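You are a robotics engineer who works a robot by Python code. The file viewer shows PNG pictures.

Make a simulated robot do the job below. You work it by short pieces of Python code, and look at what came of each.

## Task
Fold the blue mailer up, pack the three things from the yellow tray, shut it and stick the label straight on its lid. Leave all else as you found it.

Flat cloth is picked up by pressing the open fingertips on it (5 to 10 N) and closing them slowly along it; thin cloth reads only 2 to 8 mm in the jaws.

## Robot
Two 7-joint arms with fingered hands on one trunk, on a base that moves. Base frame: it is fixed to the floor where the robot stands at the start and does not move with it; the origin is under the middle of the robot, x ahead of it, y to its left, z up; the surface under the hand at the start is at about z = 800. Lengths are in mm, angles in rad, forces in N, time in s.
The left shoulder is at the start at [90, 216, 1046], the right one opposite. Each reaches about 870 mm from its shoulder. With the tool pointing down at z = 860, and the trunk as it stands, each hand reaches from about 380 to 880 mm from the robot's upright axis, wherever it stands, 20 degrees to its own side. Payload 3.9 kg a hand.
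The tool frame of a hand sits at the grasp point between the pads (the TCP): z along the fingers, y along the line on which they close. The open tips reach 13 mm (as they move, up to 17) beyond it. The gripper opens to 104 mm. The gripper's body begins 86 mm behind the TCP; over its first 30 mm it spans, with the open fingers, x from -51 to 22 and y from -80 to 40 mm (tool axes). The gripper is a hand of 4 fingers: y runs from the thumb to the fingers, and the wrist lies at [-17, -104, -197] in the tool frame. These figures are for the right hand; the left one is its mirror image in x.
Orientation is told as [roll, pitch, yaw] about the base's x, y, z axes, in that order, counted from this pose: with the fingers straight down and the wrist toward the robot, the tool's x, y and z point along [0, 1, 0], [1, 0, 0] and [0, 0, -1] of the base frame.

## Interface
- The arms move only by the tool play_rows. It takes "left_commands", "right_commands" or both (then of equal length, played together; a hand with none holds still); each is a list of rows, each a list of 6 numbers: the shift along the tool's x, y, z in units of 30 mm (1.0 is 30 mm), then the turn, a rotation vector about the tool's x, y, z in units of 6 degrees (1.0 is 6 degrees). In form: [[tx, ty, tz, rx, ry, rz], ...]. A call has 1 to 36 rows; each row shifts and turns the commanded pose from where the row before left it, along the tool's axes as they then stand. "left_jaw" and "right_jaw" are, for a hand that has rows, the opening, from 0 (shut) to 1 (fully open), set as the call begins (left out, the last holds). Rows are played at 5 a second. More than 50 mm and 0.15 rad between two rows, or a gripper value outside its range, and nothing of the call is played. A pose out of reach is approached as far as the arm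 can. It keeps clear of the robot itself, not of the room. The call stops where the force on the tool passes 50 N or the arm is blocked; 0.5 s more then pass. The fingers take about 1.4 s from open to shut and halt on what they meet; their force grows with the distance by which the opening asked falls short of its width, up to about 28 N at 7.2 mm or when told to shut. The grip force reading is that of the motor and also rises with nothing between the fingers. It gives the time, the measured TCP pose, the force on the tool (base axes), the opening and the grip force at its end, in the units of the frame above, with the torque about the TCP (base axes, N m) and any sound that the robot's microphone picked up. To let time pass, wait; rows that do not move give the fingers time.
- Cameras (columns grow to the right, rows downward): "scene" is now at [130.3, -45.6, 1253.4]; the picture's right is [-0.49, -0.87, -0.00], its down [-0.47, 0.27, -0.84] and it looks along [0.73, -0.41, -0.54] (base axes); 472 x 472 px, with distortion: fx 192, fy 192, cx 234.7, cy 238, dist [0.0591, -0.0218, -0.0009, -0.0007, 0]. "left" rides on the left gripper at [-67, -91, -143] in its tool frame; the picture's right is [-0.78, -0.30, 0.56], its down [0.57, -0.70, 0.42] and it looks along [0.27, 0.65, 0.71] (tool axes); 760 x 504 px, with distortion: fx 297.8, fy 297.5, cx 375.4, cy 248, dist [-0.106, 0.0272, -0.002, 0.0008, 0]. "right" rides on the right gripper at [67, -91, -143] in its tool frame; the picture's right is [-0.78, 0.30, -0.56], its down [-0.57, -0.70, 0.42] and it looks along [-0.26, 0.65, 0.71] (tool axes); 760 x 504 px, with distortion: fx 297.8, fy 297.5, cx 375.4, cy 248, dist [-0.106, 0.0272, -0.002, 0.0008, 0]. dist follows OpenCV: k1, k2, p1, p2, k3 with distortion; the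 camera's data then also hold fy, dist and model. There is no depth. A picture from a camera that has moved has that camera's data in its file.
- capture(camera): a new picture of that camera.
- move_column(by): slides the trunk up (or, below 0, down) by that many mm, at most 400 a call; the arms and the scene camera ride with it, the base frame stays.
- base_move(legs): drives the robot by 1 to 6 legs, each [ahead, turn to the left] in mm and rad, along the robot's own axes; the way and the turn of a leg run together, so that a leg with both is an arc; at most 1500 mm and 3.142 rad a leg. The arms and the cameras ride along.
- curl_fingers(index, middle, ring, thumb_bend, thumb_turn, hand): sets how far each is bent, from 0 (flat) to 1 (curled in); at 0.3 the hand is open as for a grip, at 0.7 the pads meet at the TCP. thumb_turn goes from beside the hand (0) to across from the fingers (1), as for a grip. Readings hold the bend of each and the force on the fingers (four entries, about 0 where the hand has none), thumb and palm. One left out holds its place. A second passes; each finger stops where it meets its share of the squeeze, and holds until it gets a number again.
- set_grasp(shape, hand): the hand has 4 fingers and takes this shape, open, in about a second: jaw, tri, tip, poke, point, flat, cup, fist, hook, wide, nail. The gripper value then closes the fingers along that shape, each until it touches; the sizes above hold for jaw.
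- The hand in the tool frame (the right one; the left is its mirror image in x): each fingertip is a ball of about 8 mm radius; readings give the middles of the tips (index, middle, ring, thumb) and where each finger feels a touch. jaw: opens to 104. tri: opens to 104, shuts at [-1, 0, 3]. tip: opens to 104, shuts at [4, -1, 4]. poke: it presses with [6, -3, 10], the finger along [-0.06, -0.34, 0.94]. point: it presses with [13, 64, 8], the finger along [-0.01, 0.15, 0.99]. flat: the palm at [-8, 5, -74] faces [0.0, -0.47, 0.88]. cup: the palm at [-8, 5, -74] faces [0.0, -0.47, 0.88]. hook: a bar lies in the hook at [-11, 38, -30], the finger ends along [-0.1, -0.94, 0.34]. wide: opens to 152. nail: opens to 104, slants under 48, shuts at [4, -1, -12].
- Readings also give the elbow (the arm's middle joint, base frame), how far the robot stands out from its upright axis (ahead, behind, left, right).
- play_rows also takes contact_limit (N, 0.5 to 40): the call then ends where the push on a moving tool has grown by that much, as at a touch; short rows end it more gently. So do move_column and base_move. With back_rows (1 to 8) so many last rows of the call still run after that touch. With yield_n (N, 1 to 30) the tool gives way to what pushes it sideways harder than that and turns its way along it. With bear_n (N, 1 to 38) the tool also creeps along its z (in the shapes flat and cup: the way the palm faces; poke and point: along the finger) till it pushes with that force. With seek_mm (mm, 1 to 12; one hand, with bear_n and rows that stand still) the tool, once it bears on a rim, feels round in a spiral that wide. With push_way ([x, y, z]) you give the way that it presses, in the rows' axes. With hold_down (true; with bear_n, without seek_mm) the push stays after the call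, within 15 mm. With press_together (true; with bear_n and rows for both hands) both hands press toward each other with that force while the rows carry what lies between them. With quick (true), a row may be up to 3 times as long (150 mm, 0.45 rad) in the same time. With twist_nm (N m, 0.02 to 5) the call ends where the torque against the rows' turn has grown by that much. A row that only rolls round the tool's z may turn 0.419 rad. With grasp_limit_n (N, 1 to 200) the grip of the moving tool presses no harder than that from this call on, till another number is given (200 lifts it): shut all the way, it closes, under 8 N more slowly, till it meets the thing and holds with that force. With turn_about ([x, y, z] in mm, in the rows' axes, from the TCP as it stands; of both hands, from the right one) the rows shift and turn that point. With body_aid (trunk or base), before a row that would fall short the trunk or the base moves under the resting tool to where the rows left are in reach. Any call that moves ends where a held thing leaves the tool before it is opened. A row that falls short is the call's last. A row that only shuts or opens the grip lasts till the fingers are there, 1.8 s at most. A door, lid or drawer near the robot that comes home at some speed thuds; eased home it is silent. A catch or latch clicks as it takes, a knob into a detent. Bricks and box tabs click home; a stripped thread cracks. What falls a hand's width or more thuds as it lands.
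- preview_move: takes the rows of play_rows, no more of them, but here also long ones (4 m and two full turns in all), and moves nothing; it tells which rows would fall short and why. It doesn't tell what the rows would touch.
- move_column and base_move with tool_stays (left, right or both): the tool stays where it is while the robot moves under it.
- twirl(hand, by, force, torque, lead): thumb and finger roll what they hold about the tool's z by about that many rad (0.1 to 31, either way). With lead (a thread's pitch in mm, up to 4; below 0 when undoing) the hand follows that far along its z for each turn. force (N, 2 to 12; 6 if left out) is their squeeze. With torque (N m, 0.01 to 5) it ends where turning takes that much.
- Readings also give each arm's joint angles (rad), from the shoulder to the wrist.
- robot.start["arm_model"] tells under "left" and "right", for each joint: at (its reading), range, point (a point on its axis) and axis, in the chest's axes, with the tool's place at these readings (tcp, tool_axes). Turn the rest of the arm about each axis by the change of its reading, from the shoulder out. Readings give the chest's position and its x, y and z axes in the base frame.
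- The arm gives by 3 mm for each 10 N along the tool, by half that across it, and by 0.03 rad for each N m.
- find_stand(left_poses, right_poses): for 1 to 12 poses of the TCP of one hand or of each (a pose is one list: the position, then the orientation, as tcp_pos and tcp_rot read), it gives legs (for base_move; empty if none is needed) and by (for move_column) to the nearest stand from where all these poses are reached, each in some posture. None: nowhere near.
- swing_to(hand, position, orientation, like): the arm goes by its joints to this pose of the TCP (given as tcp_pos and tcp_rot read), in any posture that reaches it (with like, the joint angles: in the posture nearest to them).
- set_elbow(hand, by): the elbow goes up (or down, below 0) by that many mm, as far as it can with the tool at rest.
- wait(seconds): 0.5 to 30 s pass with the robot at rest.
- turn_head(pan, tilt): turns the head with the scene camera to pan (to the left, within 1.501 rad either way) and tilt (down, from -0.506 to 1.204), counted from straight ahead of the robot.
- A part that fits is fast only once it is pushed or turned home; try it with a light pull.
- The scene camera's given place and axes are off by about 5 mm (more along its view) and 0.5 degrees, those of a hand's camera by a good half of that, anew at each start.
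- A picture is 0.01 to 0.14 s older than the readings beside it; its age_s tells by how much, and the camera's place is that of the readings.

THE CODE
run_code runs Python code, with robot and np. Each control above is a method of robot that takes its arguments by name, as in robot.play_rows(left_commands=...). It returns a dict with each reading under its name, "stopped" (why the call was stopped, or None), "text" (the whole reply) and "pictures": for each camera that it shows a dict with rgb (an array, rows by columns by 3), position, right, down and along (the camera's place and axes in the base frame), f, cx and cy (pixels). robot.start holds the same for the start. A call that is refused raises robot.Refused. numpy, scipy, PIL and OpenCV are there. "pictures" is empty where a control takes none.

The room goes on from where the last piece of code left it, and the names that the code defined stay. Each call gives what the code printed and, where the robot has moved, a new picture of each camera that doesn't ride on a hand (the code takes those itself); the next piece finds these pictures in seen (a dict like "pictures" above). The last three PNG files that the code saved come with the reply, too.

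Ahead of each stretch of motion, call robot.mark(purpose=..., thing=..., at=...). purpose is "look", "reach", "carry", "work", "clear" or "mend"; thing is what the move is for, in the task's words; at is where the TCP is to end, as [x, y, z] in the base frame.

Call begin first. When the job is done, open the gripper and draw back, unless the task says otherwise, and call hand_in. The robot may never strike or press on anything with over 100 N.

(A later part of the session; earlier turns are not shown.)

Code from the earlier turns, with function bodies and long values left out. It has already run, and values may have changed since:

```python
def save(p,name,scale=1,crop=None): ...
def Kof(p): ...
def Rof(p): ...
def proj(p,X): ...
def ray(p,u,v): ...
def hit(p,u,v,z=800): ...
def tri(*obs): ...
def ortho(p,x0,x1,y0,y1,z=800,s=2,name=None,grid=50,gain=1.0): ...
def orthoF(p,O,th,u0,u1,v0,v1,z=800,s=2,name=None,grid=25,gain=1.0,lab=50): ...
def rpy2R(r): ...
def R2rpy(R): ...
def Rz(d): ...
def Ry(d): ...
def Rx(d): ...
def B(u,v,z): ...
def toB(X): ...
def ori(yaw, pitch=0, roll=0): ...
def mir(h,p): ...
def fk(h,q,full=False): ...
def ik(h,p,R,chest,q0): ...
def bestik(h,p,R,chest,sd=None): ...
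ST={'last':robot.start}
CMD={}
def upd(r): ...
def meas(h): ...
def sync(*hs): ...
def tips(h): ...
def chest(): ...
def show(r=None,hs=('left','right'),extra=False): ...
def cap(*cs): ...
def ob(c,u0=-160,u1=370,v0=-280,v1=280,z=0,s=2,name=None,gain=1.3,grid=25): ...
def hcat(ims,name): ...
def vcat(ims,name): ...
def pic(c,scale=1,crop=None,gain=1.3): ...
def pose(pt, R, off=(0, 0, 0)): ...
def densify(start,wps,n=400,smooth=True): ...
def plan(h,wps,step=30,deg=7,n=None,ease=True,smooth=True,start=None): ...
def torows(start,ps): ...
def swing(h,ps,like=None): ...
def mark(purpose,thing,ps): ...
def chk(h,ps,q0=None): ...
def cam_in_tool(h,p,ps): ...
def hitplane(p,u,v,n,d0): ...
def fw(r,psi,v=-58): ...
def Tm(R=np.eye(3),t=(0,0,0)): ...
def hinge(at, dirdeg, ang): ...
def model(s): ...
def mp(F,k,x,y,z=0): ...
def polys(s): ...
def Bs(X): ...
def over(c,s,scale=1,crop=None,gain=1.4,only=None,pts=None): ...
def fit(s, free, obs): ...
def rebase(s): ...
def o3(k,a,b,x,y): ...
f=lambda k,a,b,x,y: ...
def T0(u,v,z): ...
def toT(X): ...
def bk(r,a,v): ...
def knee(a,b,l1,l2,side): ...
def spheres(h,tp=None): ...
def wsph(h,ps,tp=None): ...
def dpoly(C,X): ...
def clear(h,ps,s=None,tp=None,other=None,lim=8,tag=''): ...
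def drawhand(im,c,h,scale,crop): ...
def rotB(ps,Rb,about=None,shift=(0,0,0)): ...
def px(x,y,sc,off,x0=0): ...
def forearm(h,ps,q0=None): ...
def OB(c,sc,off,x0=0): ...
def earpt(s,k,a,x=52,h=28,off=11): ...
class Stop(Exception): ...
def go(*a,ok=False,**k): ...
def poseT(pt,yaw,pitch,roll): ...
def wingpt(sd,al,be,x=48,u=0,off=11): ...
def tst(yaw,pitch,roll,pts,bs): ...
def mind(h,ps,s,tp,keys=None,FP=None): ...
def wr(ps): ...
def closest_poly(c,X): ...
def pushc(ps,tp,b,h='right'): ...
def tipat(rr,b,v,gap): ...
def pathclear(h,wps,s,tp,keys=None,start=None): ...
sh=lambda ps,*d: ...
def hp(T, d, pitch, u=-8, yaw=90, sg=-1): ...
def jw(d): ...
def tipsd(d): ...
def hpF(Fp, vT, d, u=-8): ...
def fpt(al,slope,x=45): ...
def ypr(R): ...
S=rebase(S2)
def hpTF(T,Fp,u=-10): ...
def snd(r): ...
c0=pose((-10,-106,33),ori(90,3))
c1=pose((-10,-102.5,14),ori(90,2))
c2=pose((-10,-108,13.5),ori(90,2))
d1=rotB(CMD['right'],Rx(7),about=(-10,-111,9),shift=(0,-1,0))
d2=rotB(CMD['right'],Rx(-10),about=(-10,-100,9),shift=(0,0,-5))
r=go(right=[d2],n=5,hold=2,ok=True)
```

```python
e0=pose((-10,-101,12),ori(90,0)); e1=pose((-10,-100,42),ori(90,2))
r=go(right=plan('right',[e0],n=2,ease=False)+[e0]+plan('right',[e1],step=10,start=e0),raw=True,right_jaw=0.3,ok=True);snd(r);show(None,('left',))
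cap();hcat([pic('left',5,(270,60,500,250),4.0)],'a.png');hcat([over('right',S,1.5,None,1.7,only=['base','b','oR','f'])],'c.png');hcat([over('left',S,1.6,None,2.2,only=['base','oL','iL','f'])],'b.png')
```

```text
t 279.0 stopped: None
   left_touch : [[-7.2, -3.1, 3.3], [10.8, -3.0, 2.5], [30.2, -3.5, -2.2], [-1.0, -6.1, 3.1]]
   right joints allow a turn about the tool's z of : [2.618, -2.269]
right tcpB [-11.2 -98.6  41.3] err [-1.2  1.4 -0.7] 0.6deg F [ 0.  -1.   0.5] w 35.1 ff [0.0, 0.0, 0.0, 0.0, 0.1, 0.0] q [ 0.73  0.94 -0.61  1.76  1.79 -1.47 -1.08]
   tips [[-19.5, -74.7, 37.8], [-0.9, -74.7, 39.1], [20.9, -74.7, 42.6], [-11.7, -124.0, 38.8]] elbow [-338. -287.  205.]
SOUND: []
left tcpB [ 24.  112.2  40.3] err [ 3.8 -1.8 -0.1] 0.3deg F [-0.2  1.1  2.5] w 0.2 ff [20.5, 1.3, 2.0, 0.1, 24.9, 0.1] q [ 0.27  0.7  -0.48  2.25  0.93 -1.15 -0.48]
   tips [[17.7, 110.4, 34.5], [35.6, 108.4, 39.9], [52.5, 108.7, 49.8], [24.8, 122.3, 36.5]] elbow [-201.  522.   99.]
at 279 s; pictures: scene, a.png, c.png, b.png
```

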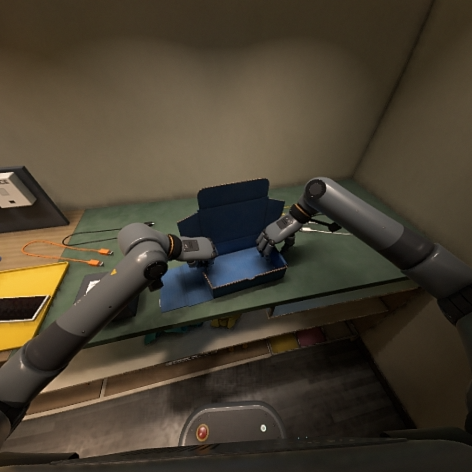

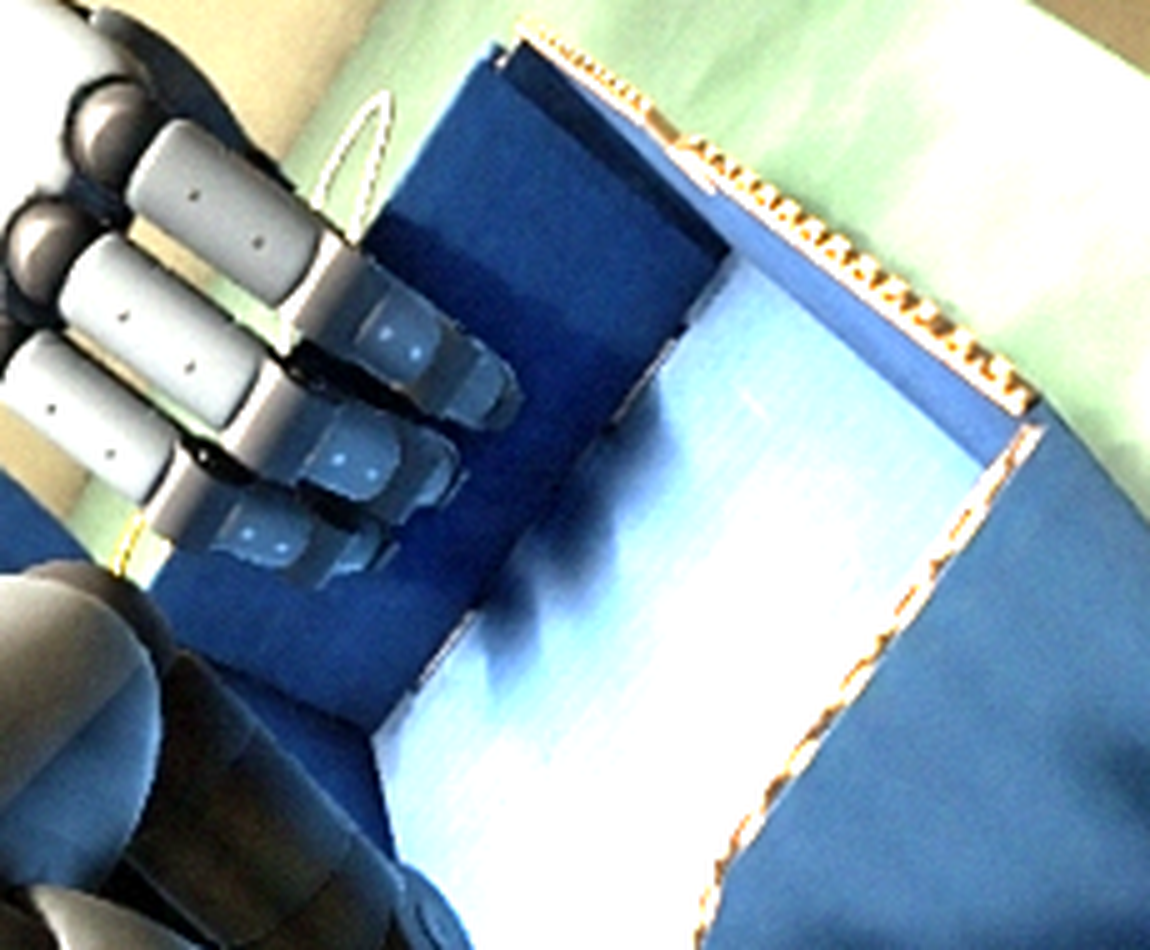

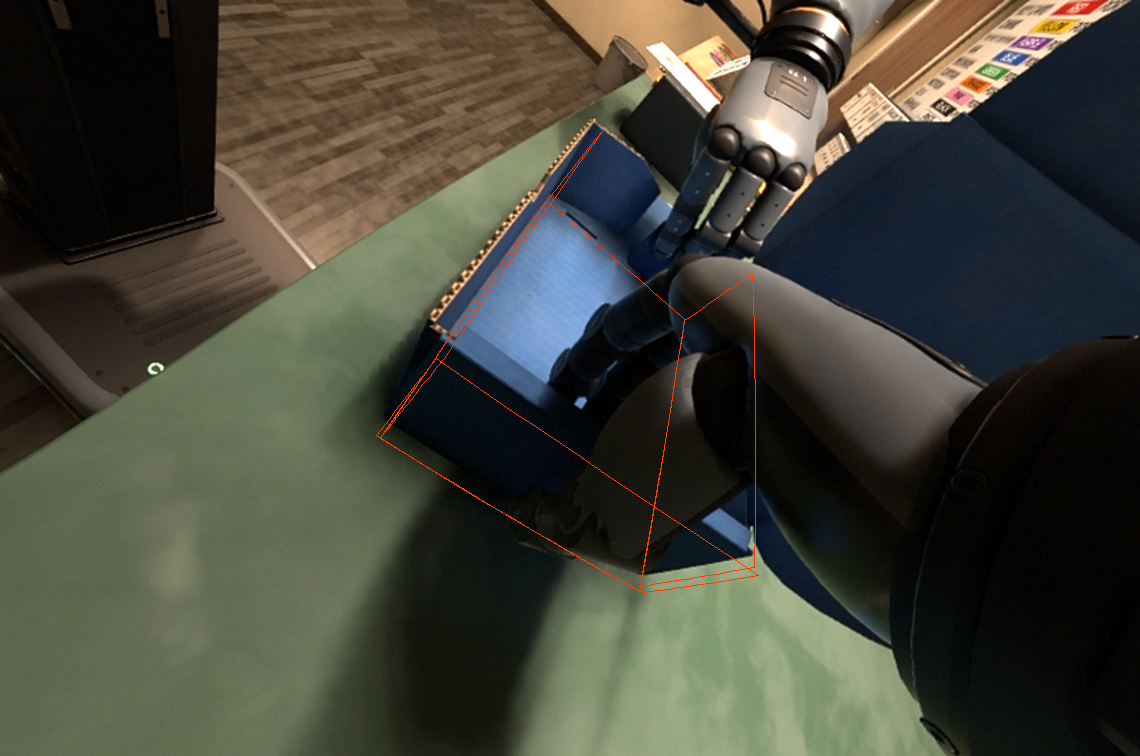

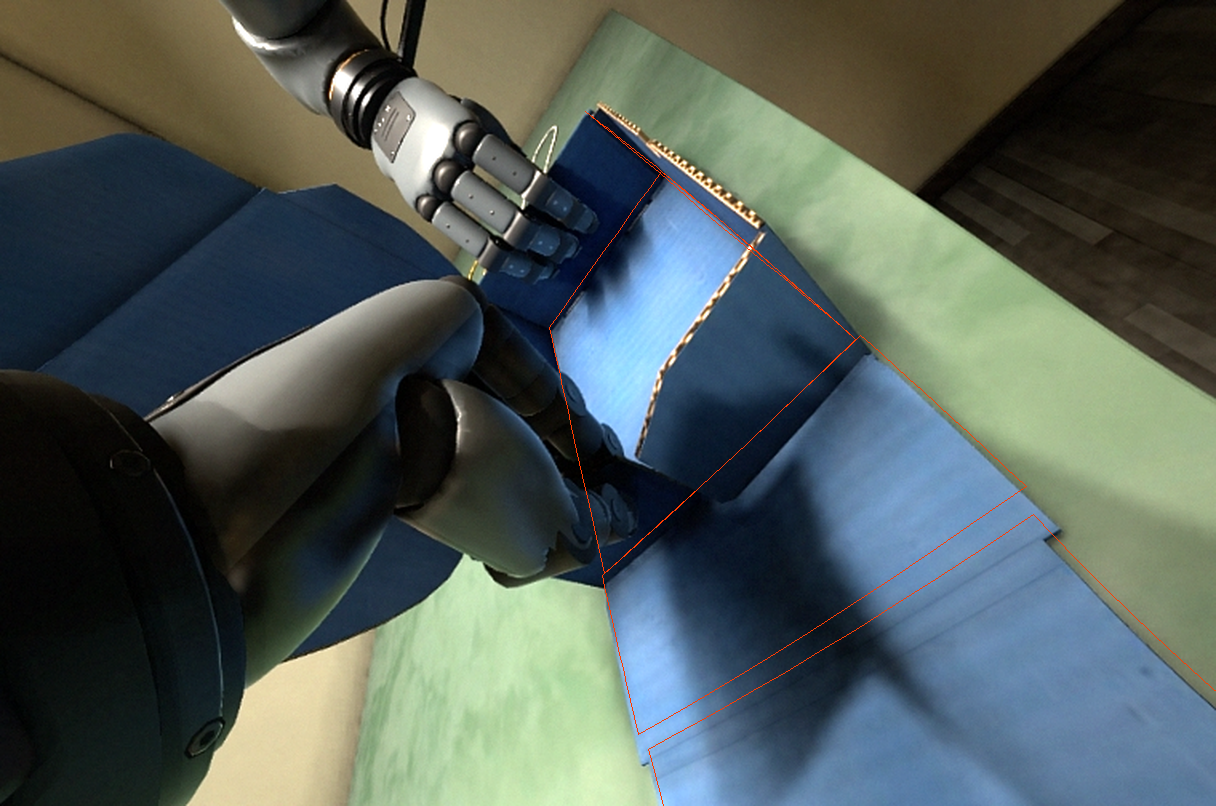

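```python
o2=OB('left',1.6,(0,0)); o3=OB('right',1.5,(0,0))
obs=[o2('oL',68.5,75.5,1061,530),o2('oL',68.5,-75.5,643,766),o2('f',67.5,110.5,599,106),o2('f',67.5,-110.5,764,228),o3('oR',0,-75.5,386,419),o3('oR',0,75.5,642,573),o3('f',67.5,110.5,434,321),o3('f',67.5,-110.5,594,121)]
F,_=model(S)
S2=fit(dict(S,v=10,f=83),['u','v','yaw','f'],obs)
S=rebase(S2); S.update(iR=178)
hcat([over('left',S,5,(270,60,500,250),4.0,only=['base','oR','iR','f'])],'a.png');hcat([over('right',S,3,(230,60,560,420),1.9,only=['base','oR','f'])],'c.png');show()
```

```text
{'u': 0.1, 'v': 10.6, 'yaw': -0.5, 'f': 83.3} res [-0.6 -0.9 -0.6 -0.3 -0.9 -2.7 -1.6 -2.8  1.8 -3.3  1.4  0.4  1.9 -1.1  2.5 -0.7]
frame {'O': array([ 544.3, -292.8,  803. ]), 'th': -8.2}
left tcpB [ 23.  101.8  40.3] err [ 3.8 -1.7 -0.1] 0.3deg F [-0.3  1.1  2.5] w 0.2 ff [20.5, 1.3, 2.0, 0.1, 24.9, 0.1] q [ 0.27  0.7  -0.48  2.25  0.93 -1.15 -0.48]
   tips [[16.7, 100.0, 34.5], [34.6, 98.1, 39.9], [51.5, 98.6, 49.8], [23.7, 111.9, 36.5]] elbow [-206.  510.   99.]
right tcpB [ -10.3 -109.3   41.3] err [-1.2  1.4 -0.7] 0.6deg F [ 0.  -1.   0.5] w 35.1 ff [0.0, 0.0, 0.0, 0.0, 0.1, 0.0] q [ 0.73  0.94 -0.61  1.76  1.79 -1.47 -1.08]
   tips [[-18.8, -85.4, 37.8], [-0.2, -85.3, 39.1], [21.6, -85.2, 42.6], [-10.7, -134.7, 38.8]] elbow [-336. -301.  205.]
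at 279 s; pictures: a.png, c.png
```

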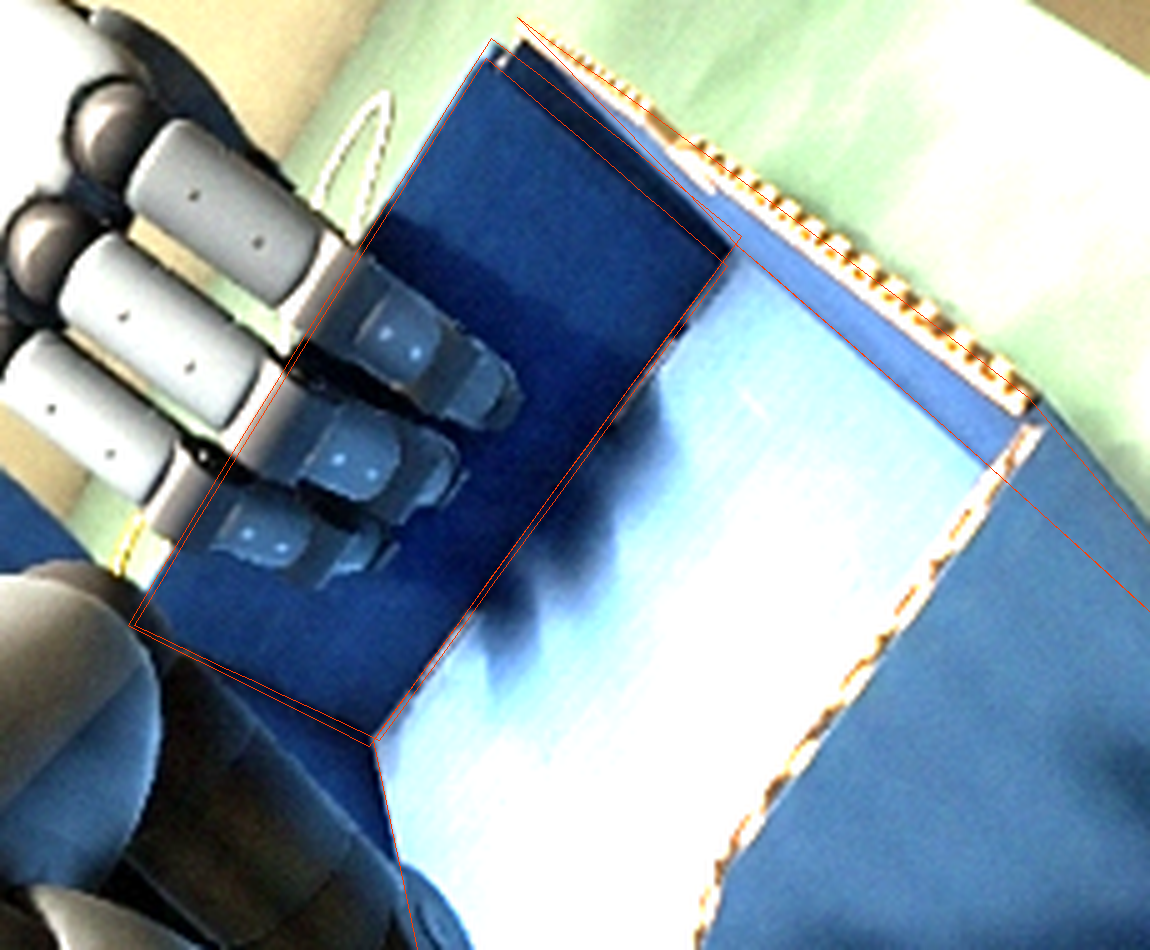

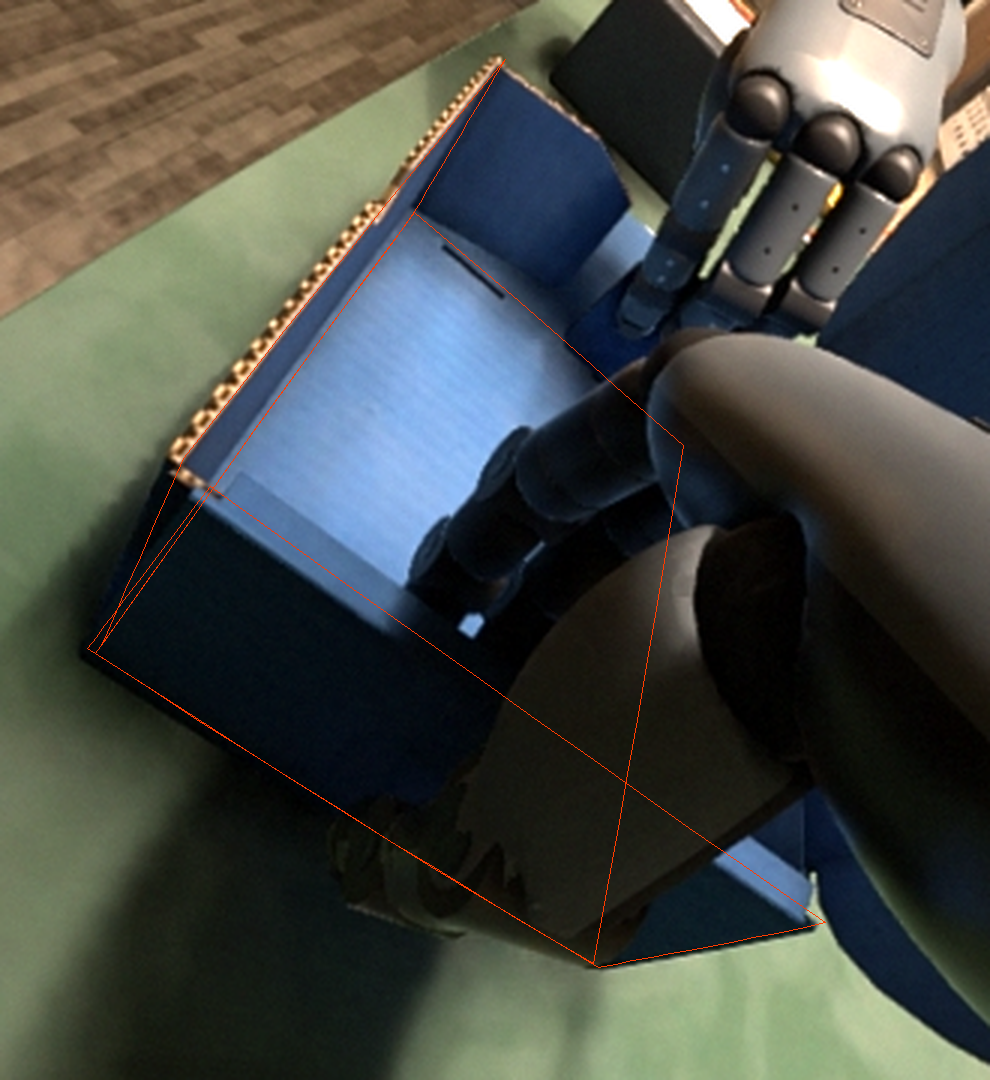

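```python
Rt=ori(90,0)
f0=pose((-8,-110.5,93),Rt); f1=pose((-8,-110.5,68),Rt)
mark('work','right side wall of the blue mailer',pose((-8,-110.5,80),Rt))
go(right=[f0],step=20,quiet=True)
go(right=[f0],right_jaw=0.0,quiet=True)
r=go(right=[f1],step=4,contact_limit=26);snd(r);print(r['text'][:300])
cap();hcat([pic('left',5,(270,60,500,250),4.0)],'a.png');hcat([pic('right',2,(150,60,660,460),1.9)],'c.png')
```

```text
t 284.8 stopped: None
   left_touch : [[-6.8, -3.5, 3.2], [10.3, -3.4, 2.5], [30.1, -2.2, -1.1], [0.4, -5.4, 3.0]]
   right_touch : [None, [-7.5, -2.1, 7.1], None, None]
   right joints allow a turn about the tool's z of : [3.491, -2.269]
right tcpB [  -8.2 -108.2   78.3] err [-0.2  2.3 10.3] 1.0deg F [-0.5  0.9 18.2] w 0.0 ff [0.0, 18.8, 0.1, 0.1, 0.0, 0.1] q [ 0.79  0.97 -0.6   1.79  1.81 -1.5  -1.02]
   tips [[-15.3, -103.8, 74.3], [3.4, -110.0, 77.7], [20.5, -108.2, 79.0], [-8.4, -114.3, 77.0]] elbow [-329. -311.  223.]
SOUND: []
time_s: 284.8
left_tcp_pos: [580.4, -193.6, 841.1]
left_tcp_rot: [0.285, -0.165, -1.753]
left_wrist_force: [1.4, 0.7, 0.9]
left_moment: [0.02, 0.0, 0.01]
left_grip_width: 0.2
left_finger_force: 27.7
left_shape: jaw
left_bend: [0.71, 0.71, 0.71, 0.66, 1.0]
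left_finger forces: [19.3, 1.2, 2.5, 0.0, 24
at 285 s; pictures: scene, a.png, c.png
```

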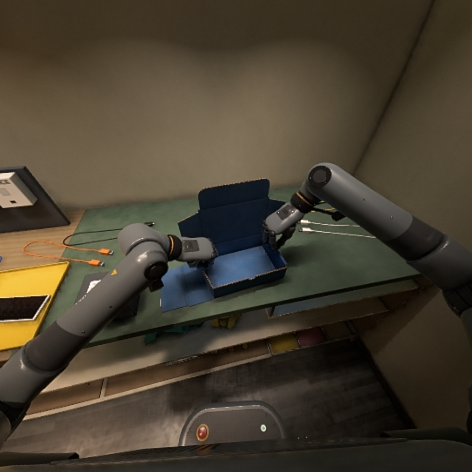

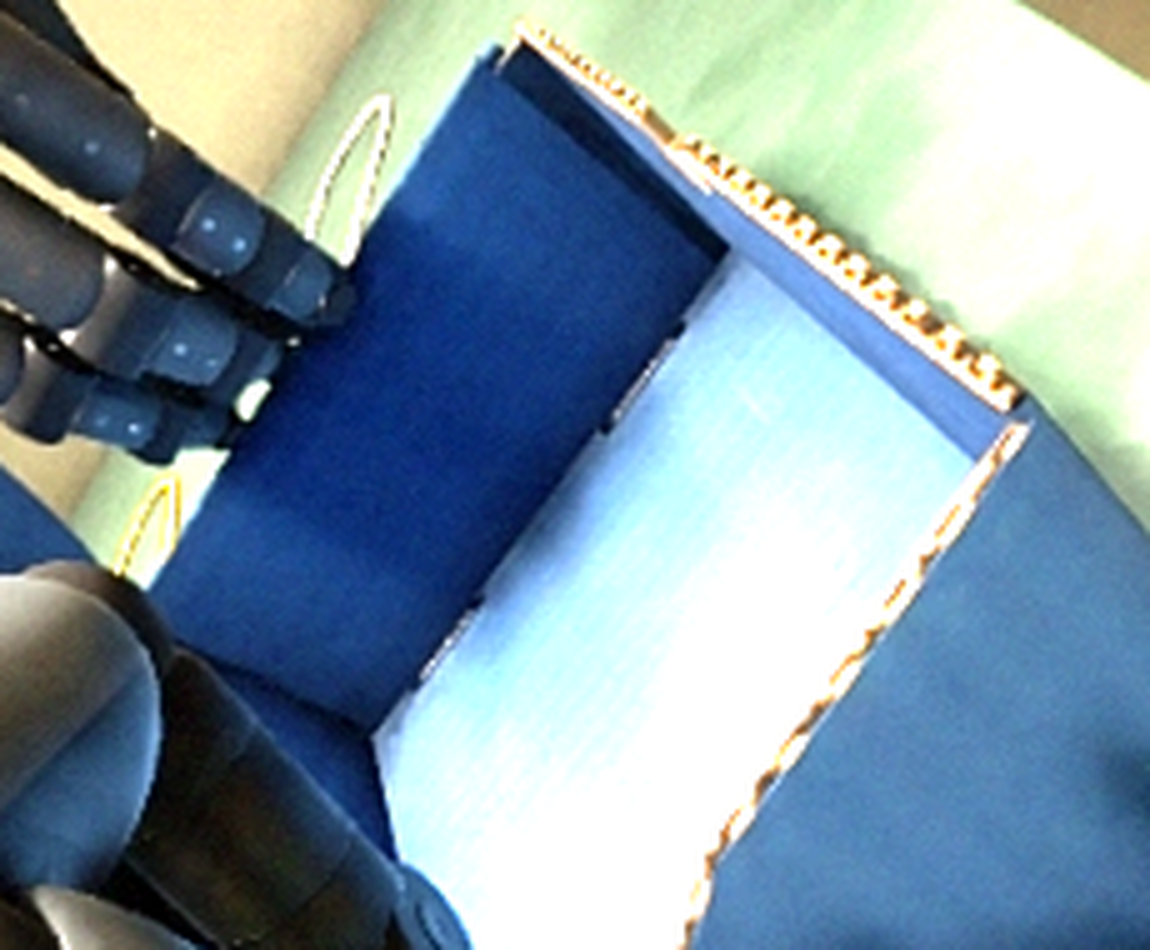

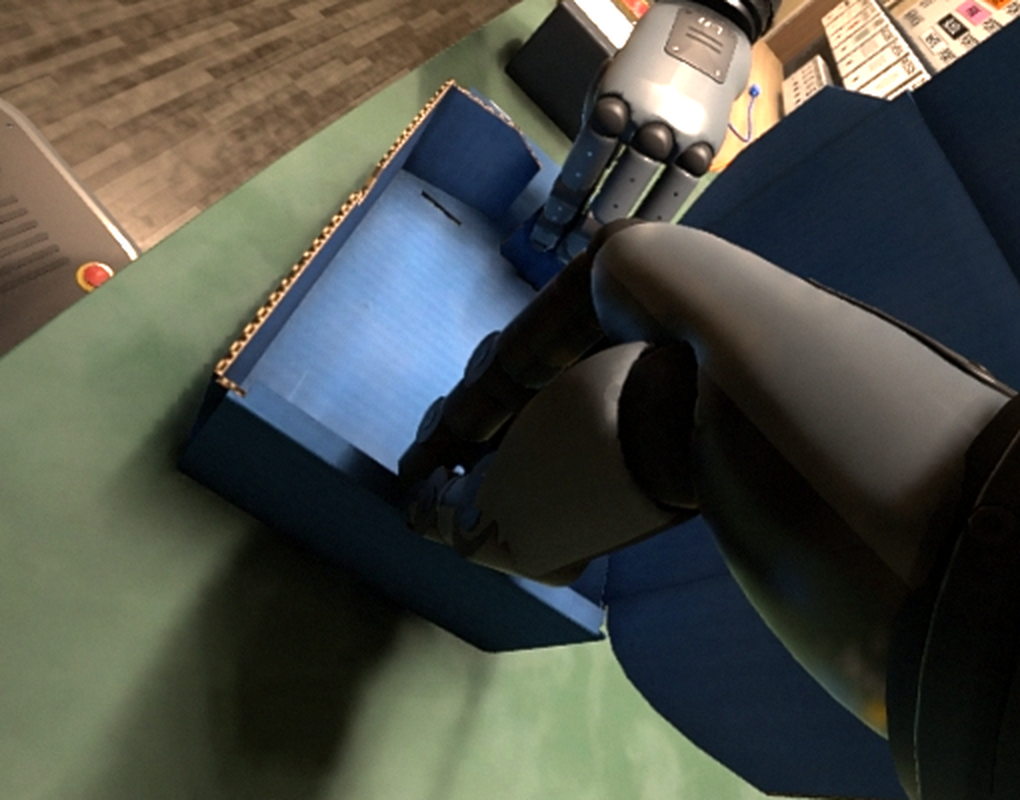

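```python
g0=pose((-8,-110.5,90),ori(90,3)); g1=pose((-8,-110.5,44),ori(90,8))
mark('work','right side wall of the blue mailer',g1)
r=go(right=plan('right',[g0],n=2,ease=False)+[g0]+plan('right',[g1],step=16,start=g0),raw=True,right_jaw=0.28,quiet=True);snd(r)
r=go(right=[g1],right_jaw=0.0);snd(r)
cap('left');hcat([pic('left',9,(330,95,440,215),4.0)],'b.png')
g2=pose((-8,-110.5,33),ori(90,-4))
r=go(right=[g2],n=6,hold=2,ok=True);snd(r)
cap();hcat([pic('left',9,(330,95,440,215),4.0)],'a.png');hcat([pic('right',2,(150,60,660,460),1.9)],'c.png')
```

```text
SOUND: []
t 288.4 stopped: None
   left_mean force : [0.03, 0.34, 1.98]
   left_touch : [[-6.5, -3.5, 2.6], [11.5, -2.8, 2.1], [30.6, -1.9, -1.6], [0.2, -5.5, 3.2]]
   right_mean force : [-0.08, -0.06, 0.51]
   right_touch : [[7.2, 1.6, 2.8], [-10.9, 0.2, 3.0], [-30.5, 2.0, -0.1], [-1.7, -8.2, 4.9]]
   right joints allow a turn about the tool's z of : [3.491, -2.269]
right tcpB [  -9.4 -110.5   43.7] err [-1.4  0.  -0.3] 0.8deg F [-1.  -0.2  0.7] w 3.3 ff [10.4, 4.4, 4.5, 0.0, 20.1, 0.0] q [ 0.71  0.93 -0.56  1.71  1.87 -1.47 -1.14]
   tips [[-16.5, -103.6, 40.3], [1.1, -102.3, 41.8], [20.1, -103.4, 44.6], [-9.4, -124.1, 38.5]] elbow [-341. -301.  200.]
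SOUND: []
t 290.3 stopped: None
   left_mean force : [2.52, -0.86, 1.37]
   left_touch : [[-7.0, -4.2, 2.6], [11.9, -2.7, 2.3], [29.8, -1.1, -0.9], [-0.8, -6.1, 2.9]]
   right_mean force : [-1.08, 0.04, 17.19]
   right_touch : [[7.5, 1.1, 2.4], [-11.0, -0.5, 2.5], [-30.0, -0.5, -0.6], [-1.4, -9.2, 2.3]]
   right joints allow a turn about the tool's z of : [3.491, -2.443]
right tcpB [  -9.1 -109.2   41.7] err [-1.1  1.3  8.7] 1.1deg F [-1.   0.8 16.3] w 1.6 ff [18.4, 7.2, 5.9, 0.0, 31.9, 0.0] q [ 0.78  0.95 -0.68  1.8   1.71 -1.46 -1.02]
   tips [[-16.6, -104.5, 38.4], [1.9, -103.0, 39.4], [20.9, -104.4, 42.0], [-8.2, -123.5, 39.4]] elbow [-330. -305.  214.]
SOUND: []
at 290 s; pictures: scene, b.png, a.png, c.png
```

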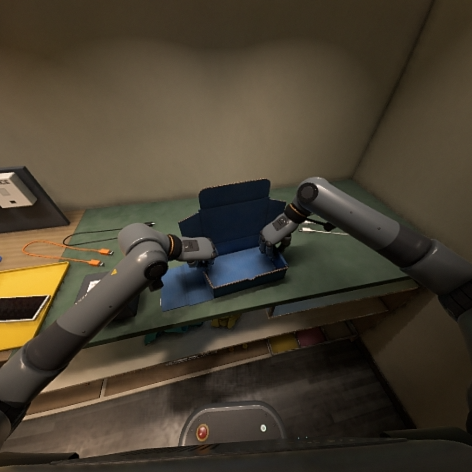

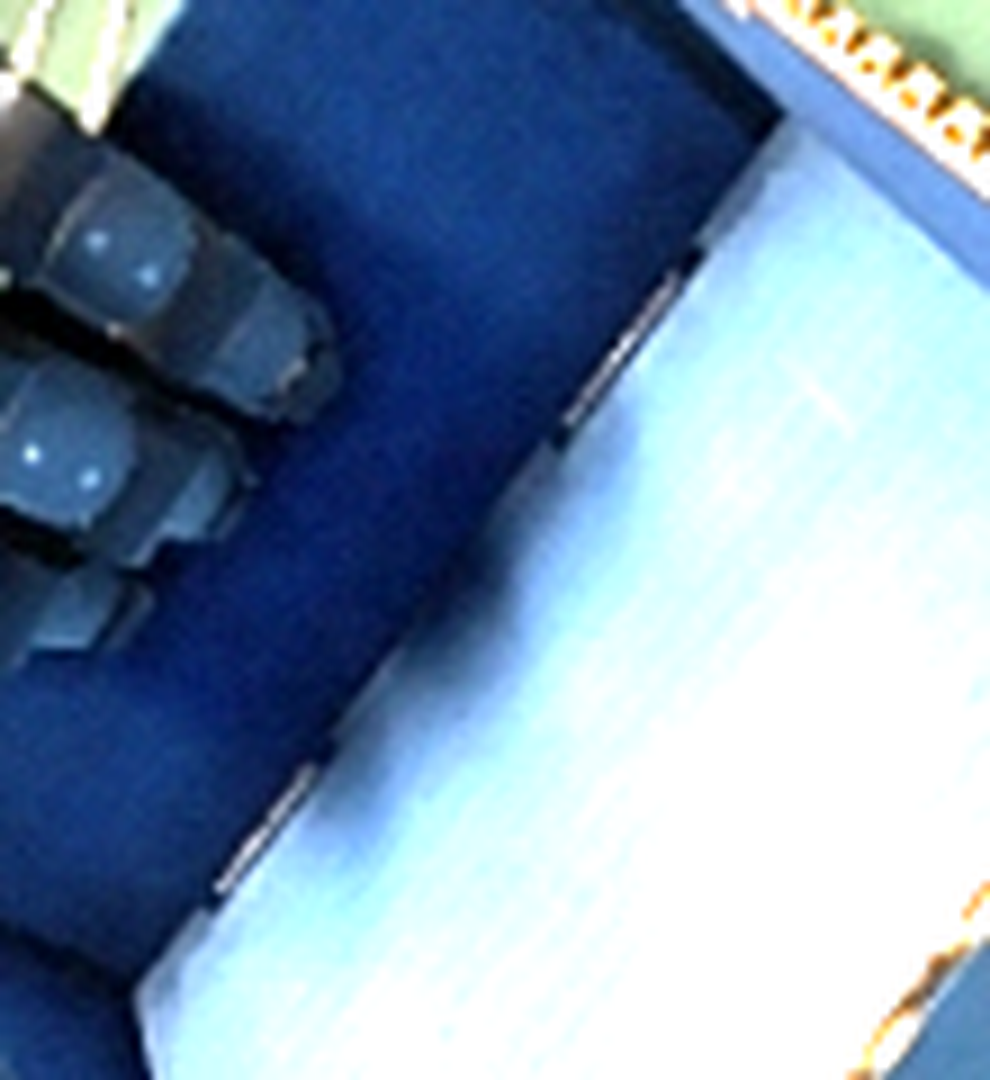

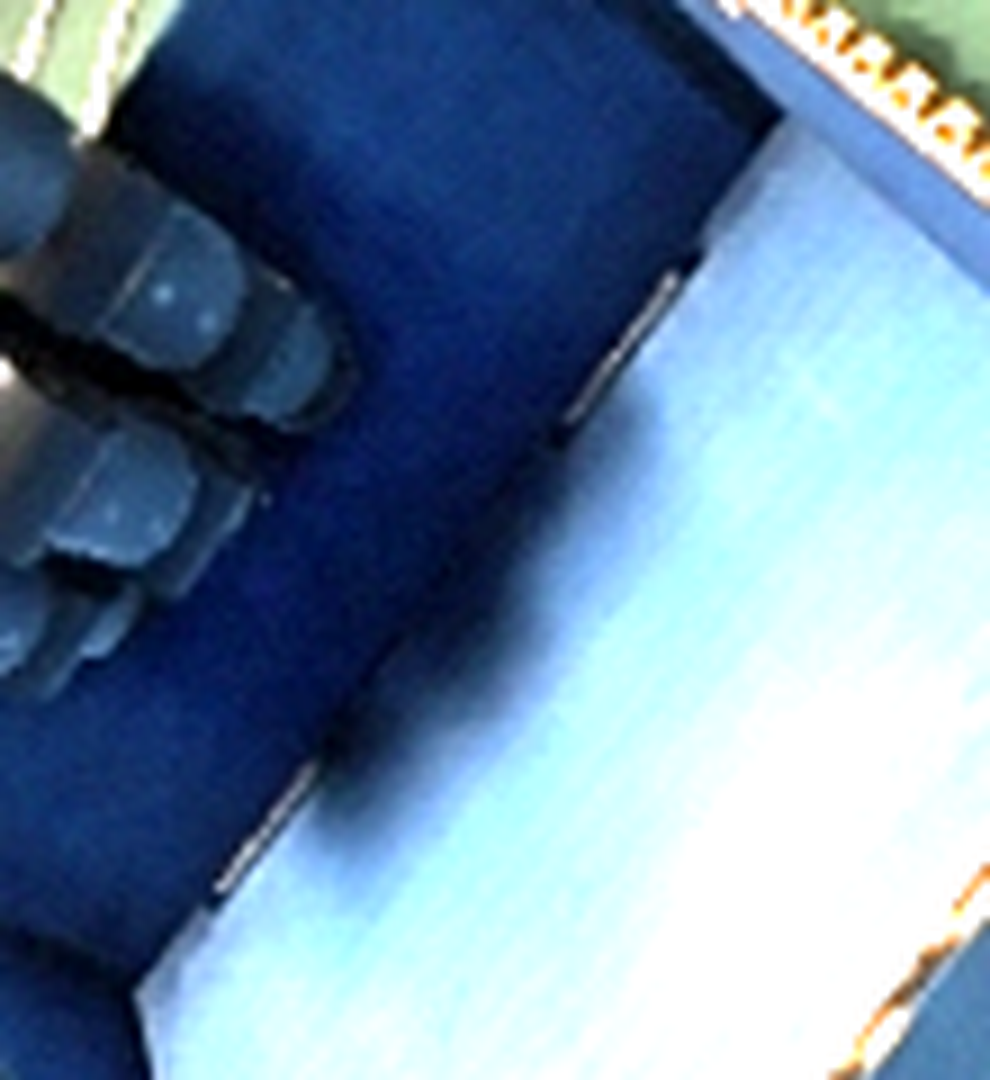

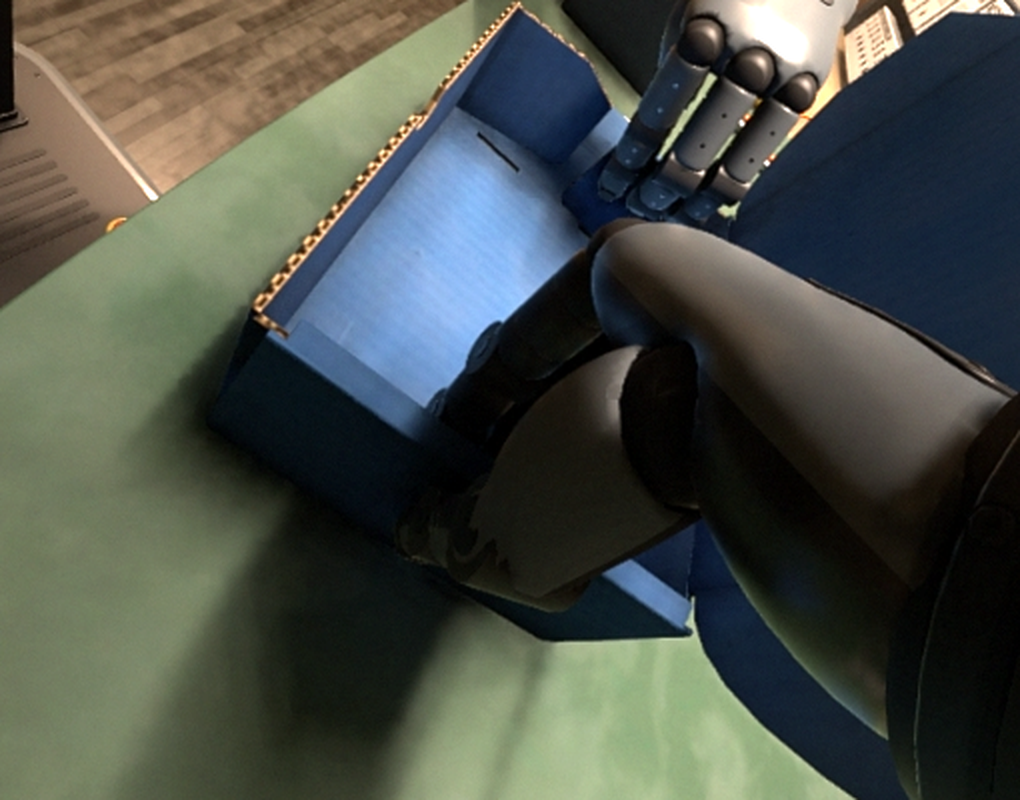

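```python
sync('right')
Rt=ori(90,-4)
h0=pose((-8,-113,42),Rt); f0=pose((-8,-113,92),Rt)
mark('work','right side wall of the blue mailer',pose((-8,-113,78),Rt))
r=go(right=plan('right',[h0],n=2,ease=False)+plan('right',[f0],step=20,start=h0),raw=True,right_jaw=0.24,quiet=True);snd(r)
r=go(right=[f0],right_jaw=0.0);snd(r)
tp=tips('right');dv=-111.3-tp[:3,1].mean();print(dv)
f1=sh(f0,0,dv,-8);f2=sh(f0,0,dv-2.5,-40)
r=go(right=[f1,f2],step=4,contact_limit=40);snd(r)
cap();hcat([pic('left',9,(330,95,440,215),4.0)],'a.png');hcat([pic('right',2,(150,60,660,460),1.9)],'c.png');hcat([pic('left',5,(270,60,500,250),4.0)],'b.png')
```

```text
SOUND: []
t 293.4 stopped: None
   left_mean force : [-0.77, -0.33, 1.77]
   left_touch : [[-6.2, -4.5, 2.8], [11.8, -3.3, 1.7], [29.1, -0.8, -1.0], [-1.6, -7.3, 2.9]]
   right_mean force : [0.16, 0.29, 0.16]
   right joints allow a turn about the tool's z of : [3.491, -2.269]
right tcpB [  -8.7 -114.2   82.5] err [-0.7 -1.2 -9.5] 0.6deg F [-0.   0.1  0. ] w 0.0 ff [0.1, 0.0, 0.0, 0.0, 0.0, 0.0] q [ 0.84  0.97 -0.63  1.79  1.78 -1.54 -0.97]
   tips [[-15.6, -108.7, 77.9], [1.9, -110.5, 78.3], [20.7, -109.0, 82.1], [-8.2, -120.3, 79.1]] elbow [-320. -306.  227.]
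SOUND: []
-1.8737533205882926
t 296.0 stopped: stopped in row 10 (right hand): the force on the tool changed by as much as was asked; the commanded pose now lies on the row's line, as far along as the tool got
   left_touch : [[-5.2, -3.7, 3.1], [11.5, -3.5, 2.1], [30.8, -1.6, -0.8], [0.1, -7.5, 2.8]]
   right_touch : [None, [-8.0, -0.4, 7.4], None, None]
   right joints allow a turn about the tool's z of : [3.491, -2.269]
   stopped in row 10 (right hand) : the force on the tool changed by as much as was asked; the commanded pose now lies on the row's line, as far along as the tool got
right tcpB [  -5.4 -115.2   79.6] err [0. 0. 0.] 0.0deg F [ 0.1 -1.4  7.8] w 0.0 ff [0.1, 11.0, 0.0, 0.1, 0.0, 0.1] q [ 0.82  0.96 -0.62  1.79  1.76 -1.52 -0.99]
   tips [[-12.0, -108.7, 75.2], [6.1, -114.3, 77.9], [24.5, -111.9, 79.3], [-4.7, -119.6, 77.0]] elbow [-323. -305.  226.]
SOUND: []
at 296 s; pictures: scene, a.png, c.png, b.png
```

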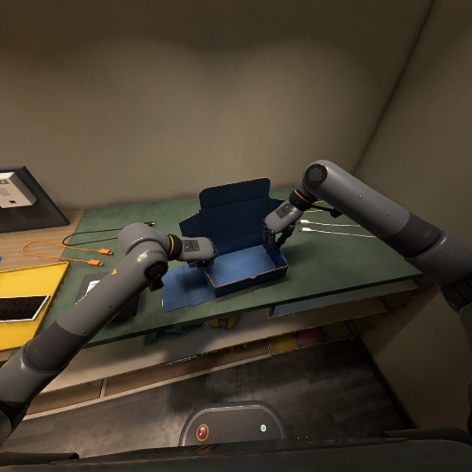

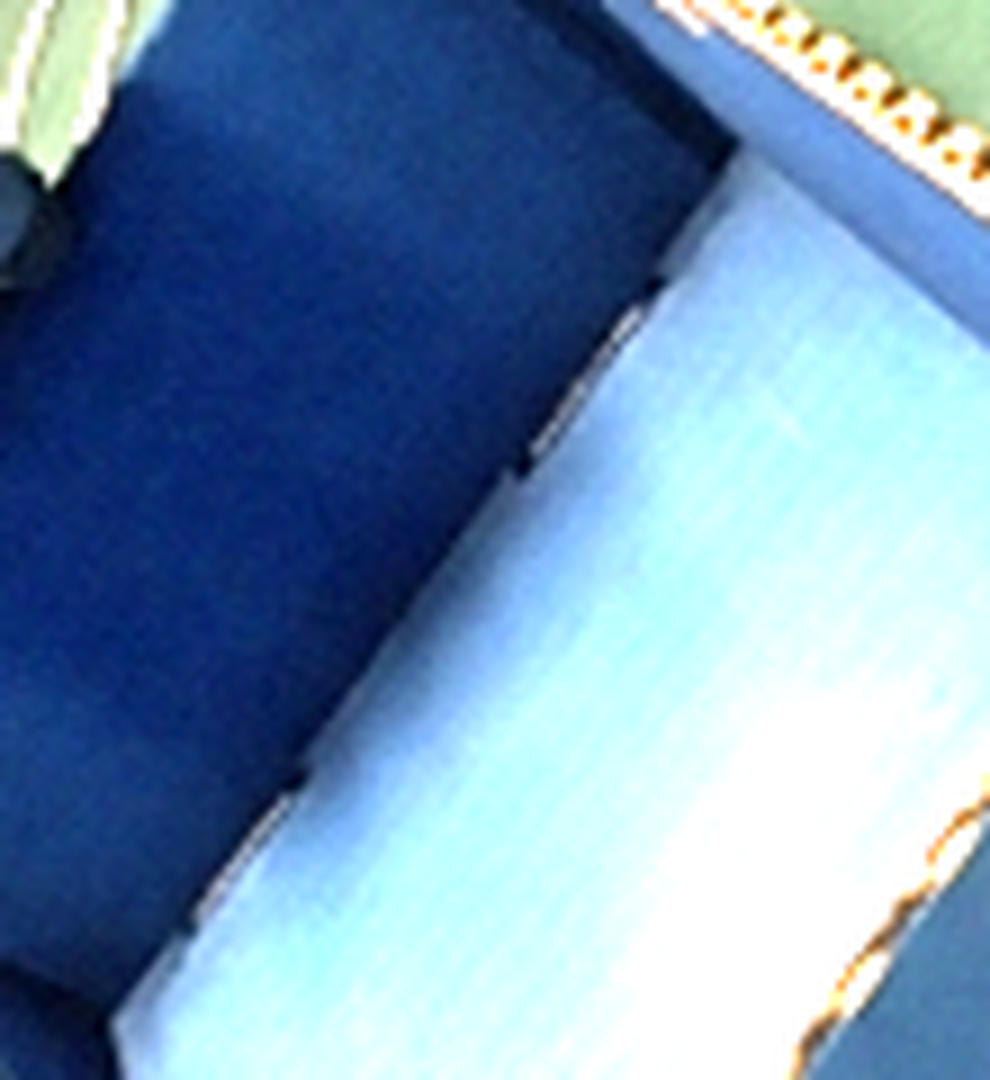

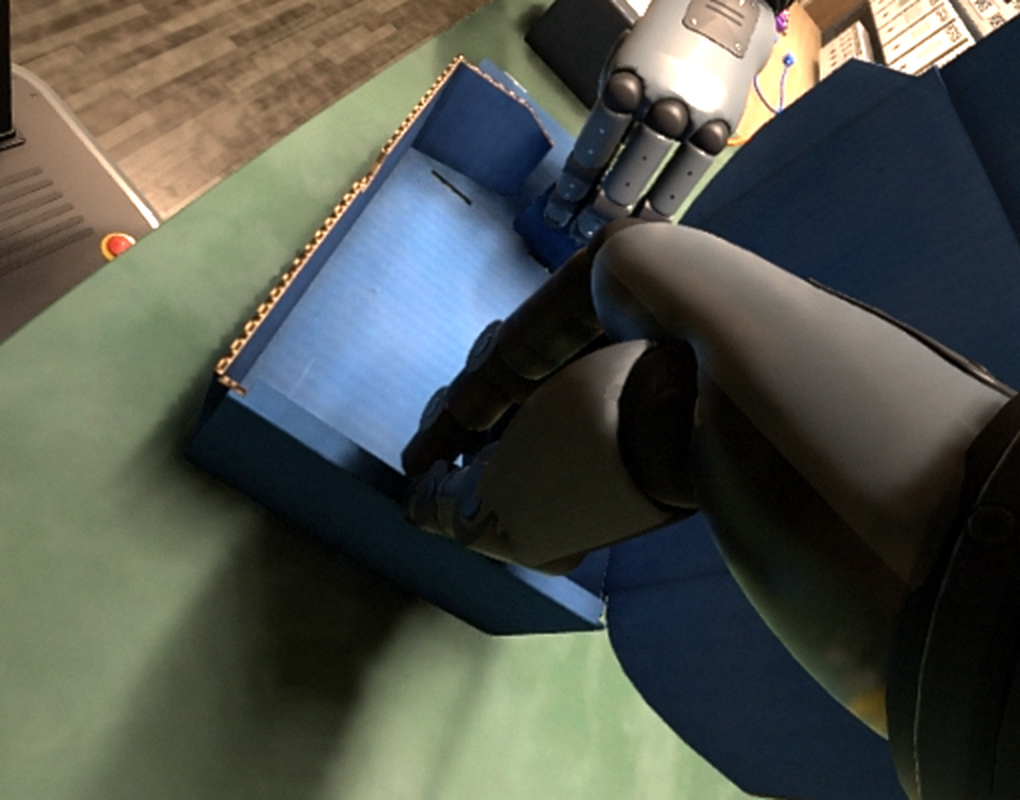

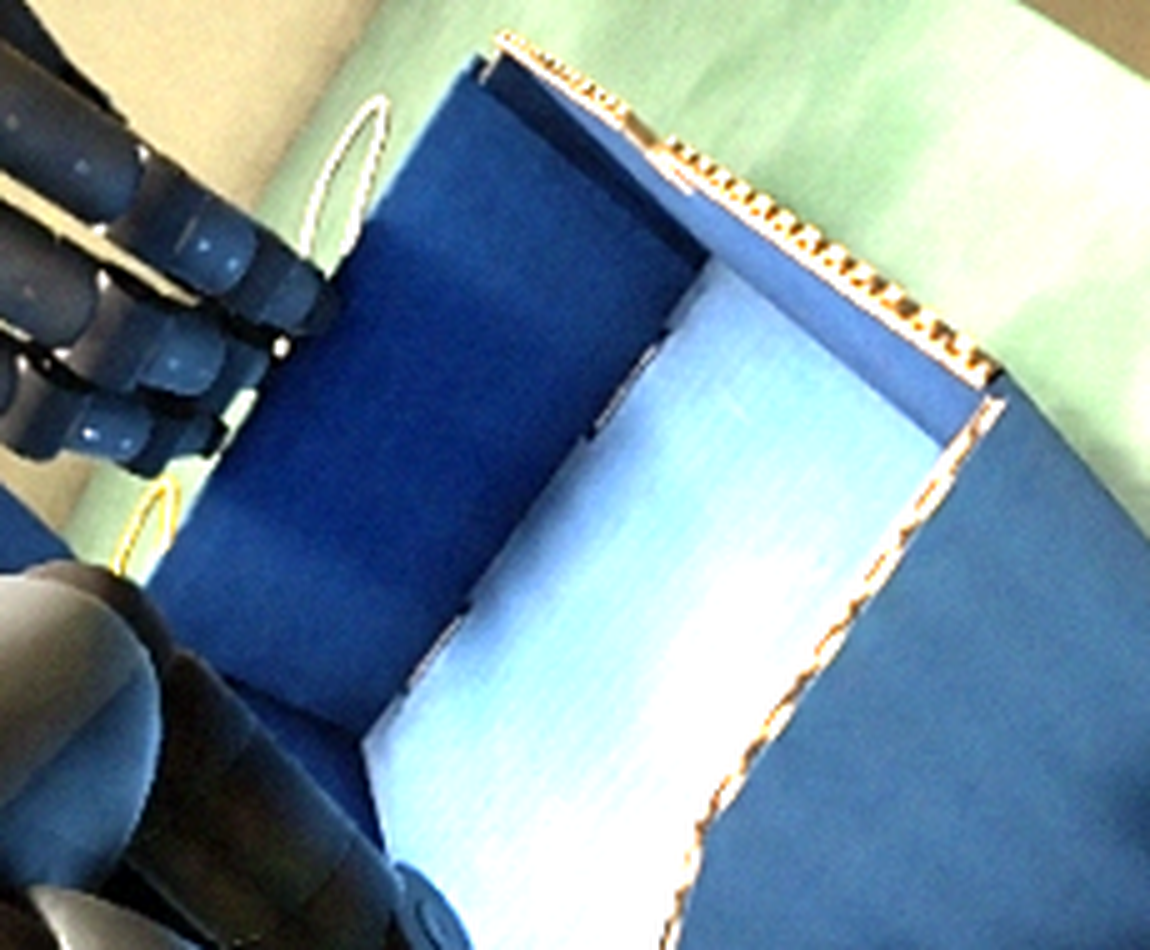

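```python
print([k for k in ST['last'].keys()][30:])
print(r['text'])
hcat([pic('right',7,(245,215,345,305),2.6)],'c.png')
hcat([pic('left',12,(345,55,425,135),4.0)],'b.png')
```

```text
['chest position', 'chest axes', 'head pan, tilt', 'pictures', 'arm_model', "left joints allow a turn about the tool's z of", "right joints allow a turn about the tool's z of", 'left_touch', 'stopped in row 5 (left hand)', 'left_mean force', 'right_mean force', 'right_touch', 'taken', 'right hand out of reach, approached as far as the arm can', 'stopped in row 6 (left hand)', 'stopped in row 6 (right hand)', 'stopped in row 4 (right hand)', 'stopped in row 8 (right hand)', 'stopped in row 10 (right hand)']
time_s: 296.0
left_tcp_pos: [581.2, -194.2, 842.0]
left_tcp_rot: [0.285, -0.163, -1.755]
left_wrist_force: [-0.1, -1.5, 1.9]
left_moment: [0.04, -0.03, -0.06]
left_grip_width: 0.2
left_finger_force: 28.2
left_shape: jaw
left_bend: [0.71, 0.71, 0.71, 0.66, 1.0]
left_finger forces: [19.0, 1.5, 5.1, 0.0, 24.7, 0.1]
left_fingertips: [[-6.9, 0.4, 2.9], [11.0, 4.3, 2.8], [30.3, 4.1, -0.4], [-0.4, -11.7, 2.6]]
left_touch: [[-5.2, -3.7, 3.1], [11.5, -3.5, 2.1], [30.8, -1.6, -0.8], [0.1, -7.5, 2.8]]
left_joint angles: [0.265, 0.702, -0.48, 2.253, 0.929, -1.145, -0.487]
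left_elbow: [413.3, 239.7, 902.0]
right_tcp_pos: [522.5, -406.0, 882.6]
right_tcp_rot: [-0.013, 0.07, 1.432]
right_wrist_force: [-0.1, -1.4, 7.8]
right_moment: [-0.01, -0.06, 0.03]
right_grip_width: 0.0
right_finger_force: 8.6
right_shape: jaw
right_bend: [0.7, 0.72, 0.71, 0.7, 1.0]
right_finger forces: [0.1, 11.0, 0.0, 0.1, 0.0, 0.1]
right_fingertips: [[6.6, 6.8, 3.8], [-11.5, 0.9, 1.8], [-29.9, 3.1, 0.5], [-0.7, -4.3, 2.9]]
right_touch: [-, [-8.0, -0.4, 7.4], -, -]
right_joint angles: [0.824, 0.963, -0.623, 1.791, 1.765, -1.522, -0.991]
right_elbow: [181.6, -548.6, 1029.0]
right joints allow a turn about the tool's z of: [3.491, -2.269]
trunk travel left (down, up): [-566.0, 374.0]
robot x, y, heading: [97.3, -53.2, -0.415]
stands out: [622.0, 242.0, 472.0, 500.0]
chest position: [95.9, -52.0, 1113.8]
chest axes: [[0.9153, -0.4028, 0.0011], [0.4028, 0.9153, -0.0004], [-0.0008, 0.0008, 1.0]]
head pan, tilt: [-0.049, 0.799]
stopped in row 10 (right hand): the force on the tool changed by as much as was asked; the commanded pose now lies on the row's line, as far along as the tool got
at 296 s; pictures: c.png, b.png
```

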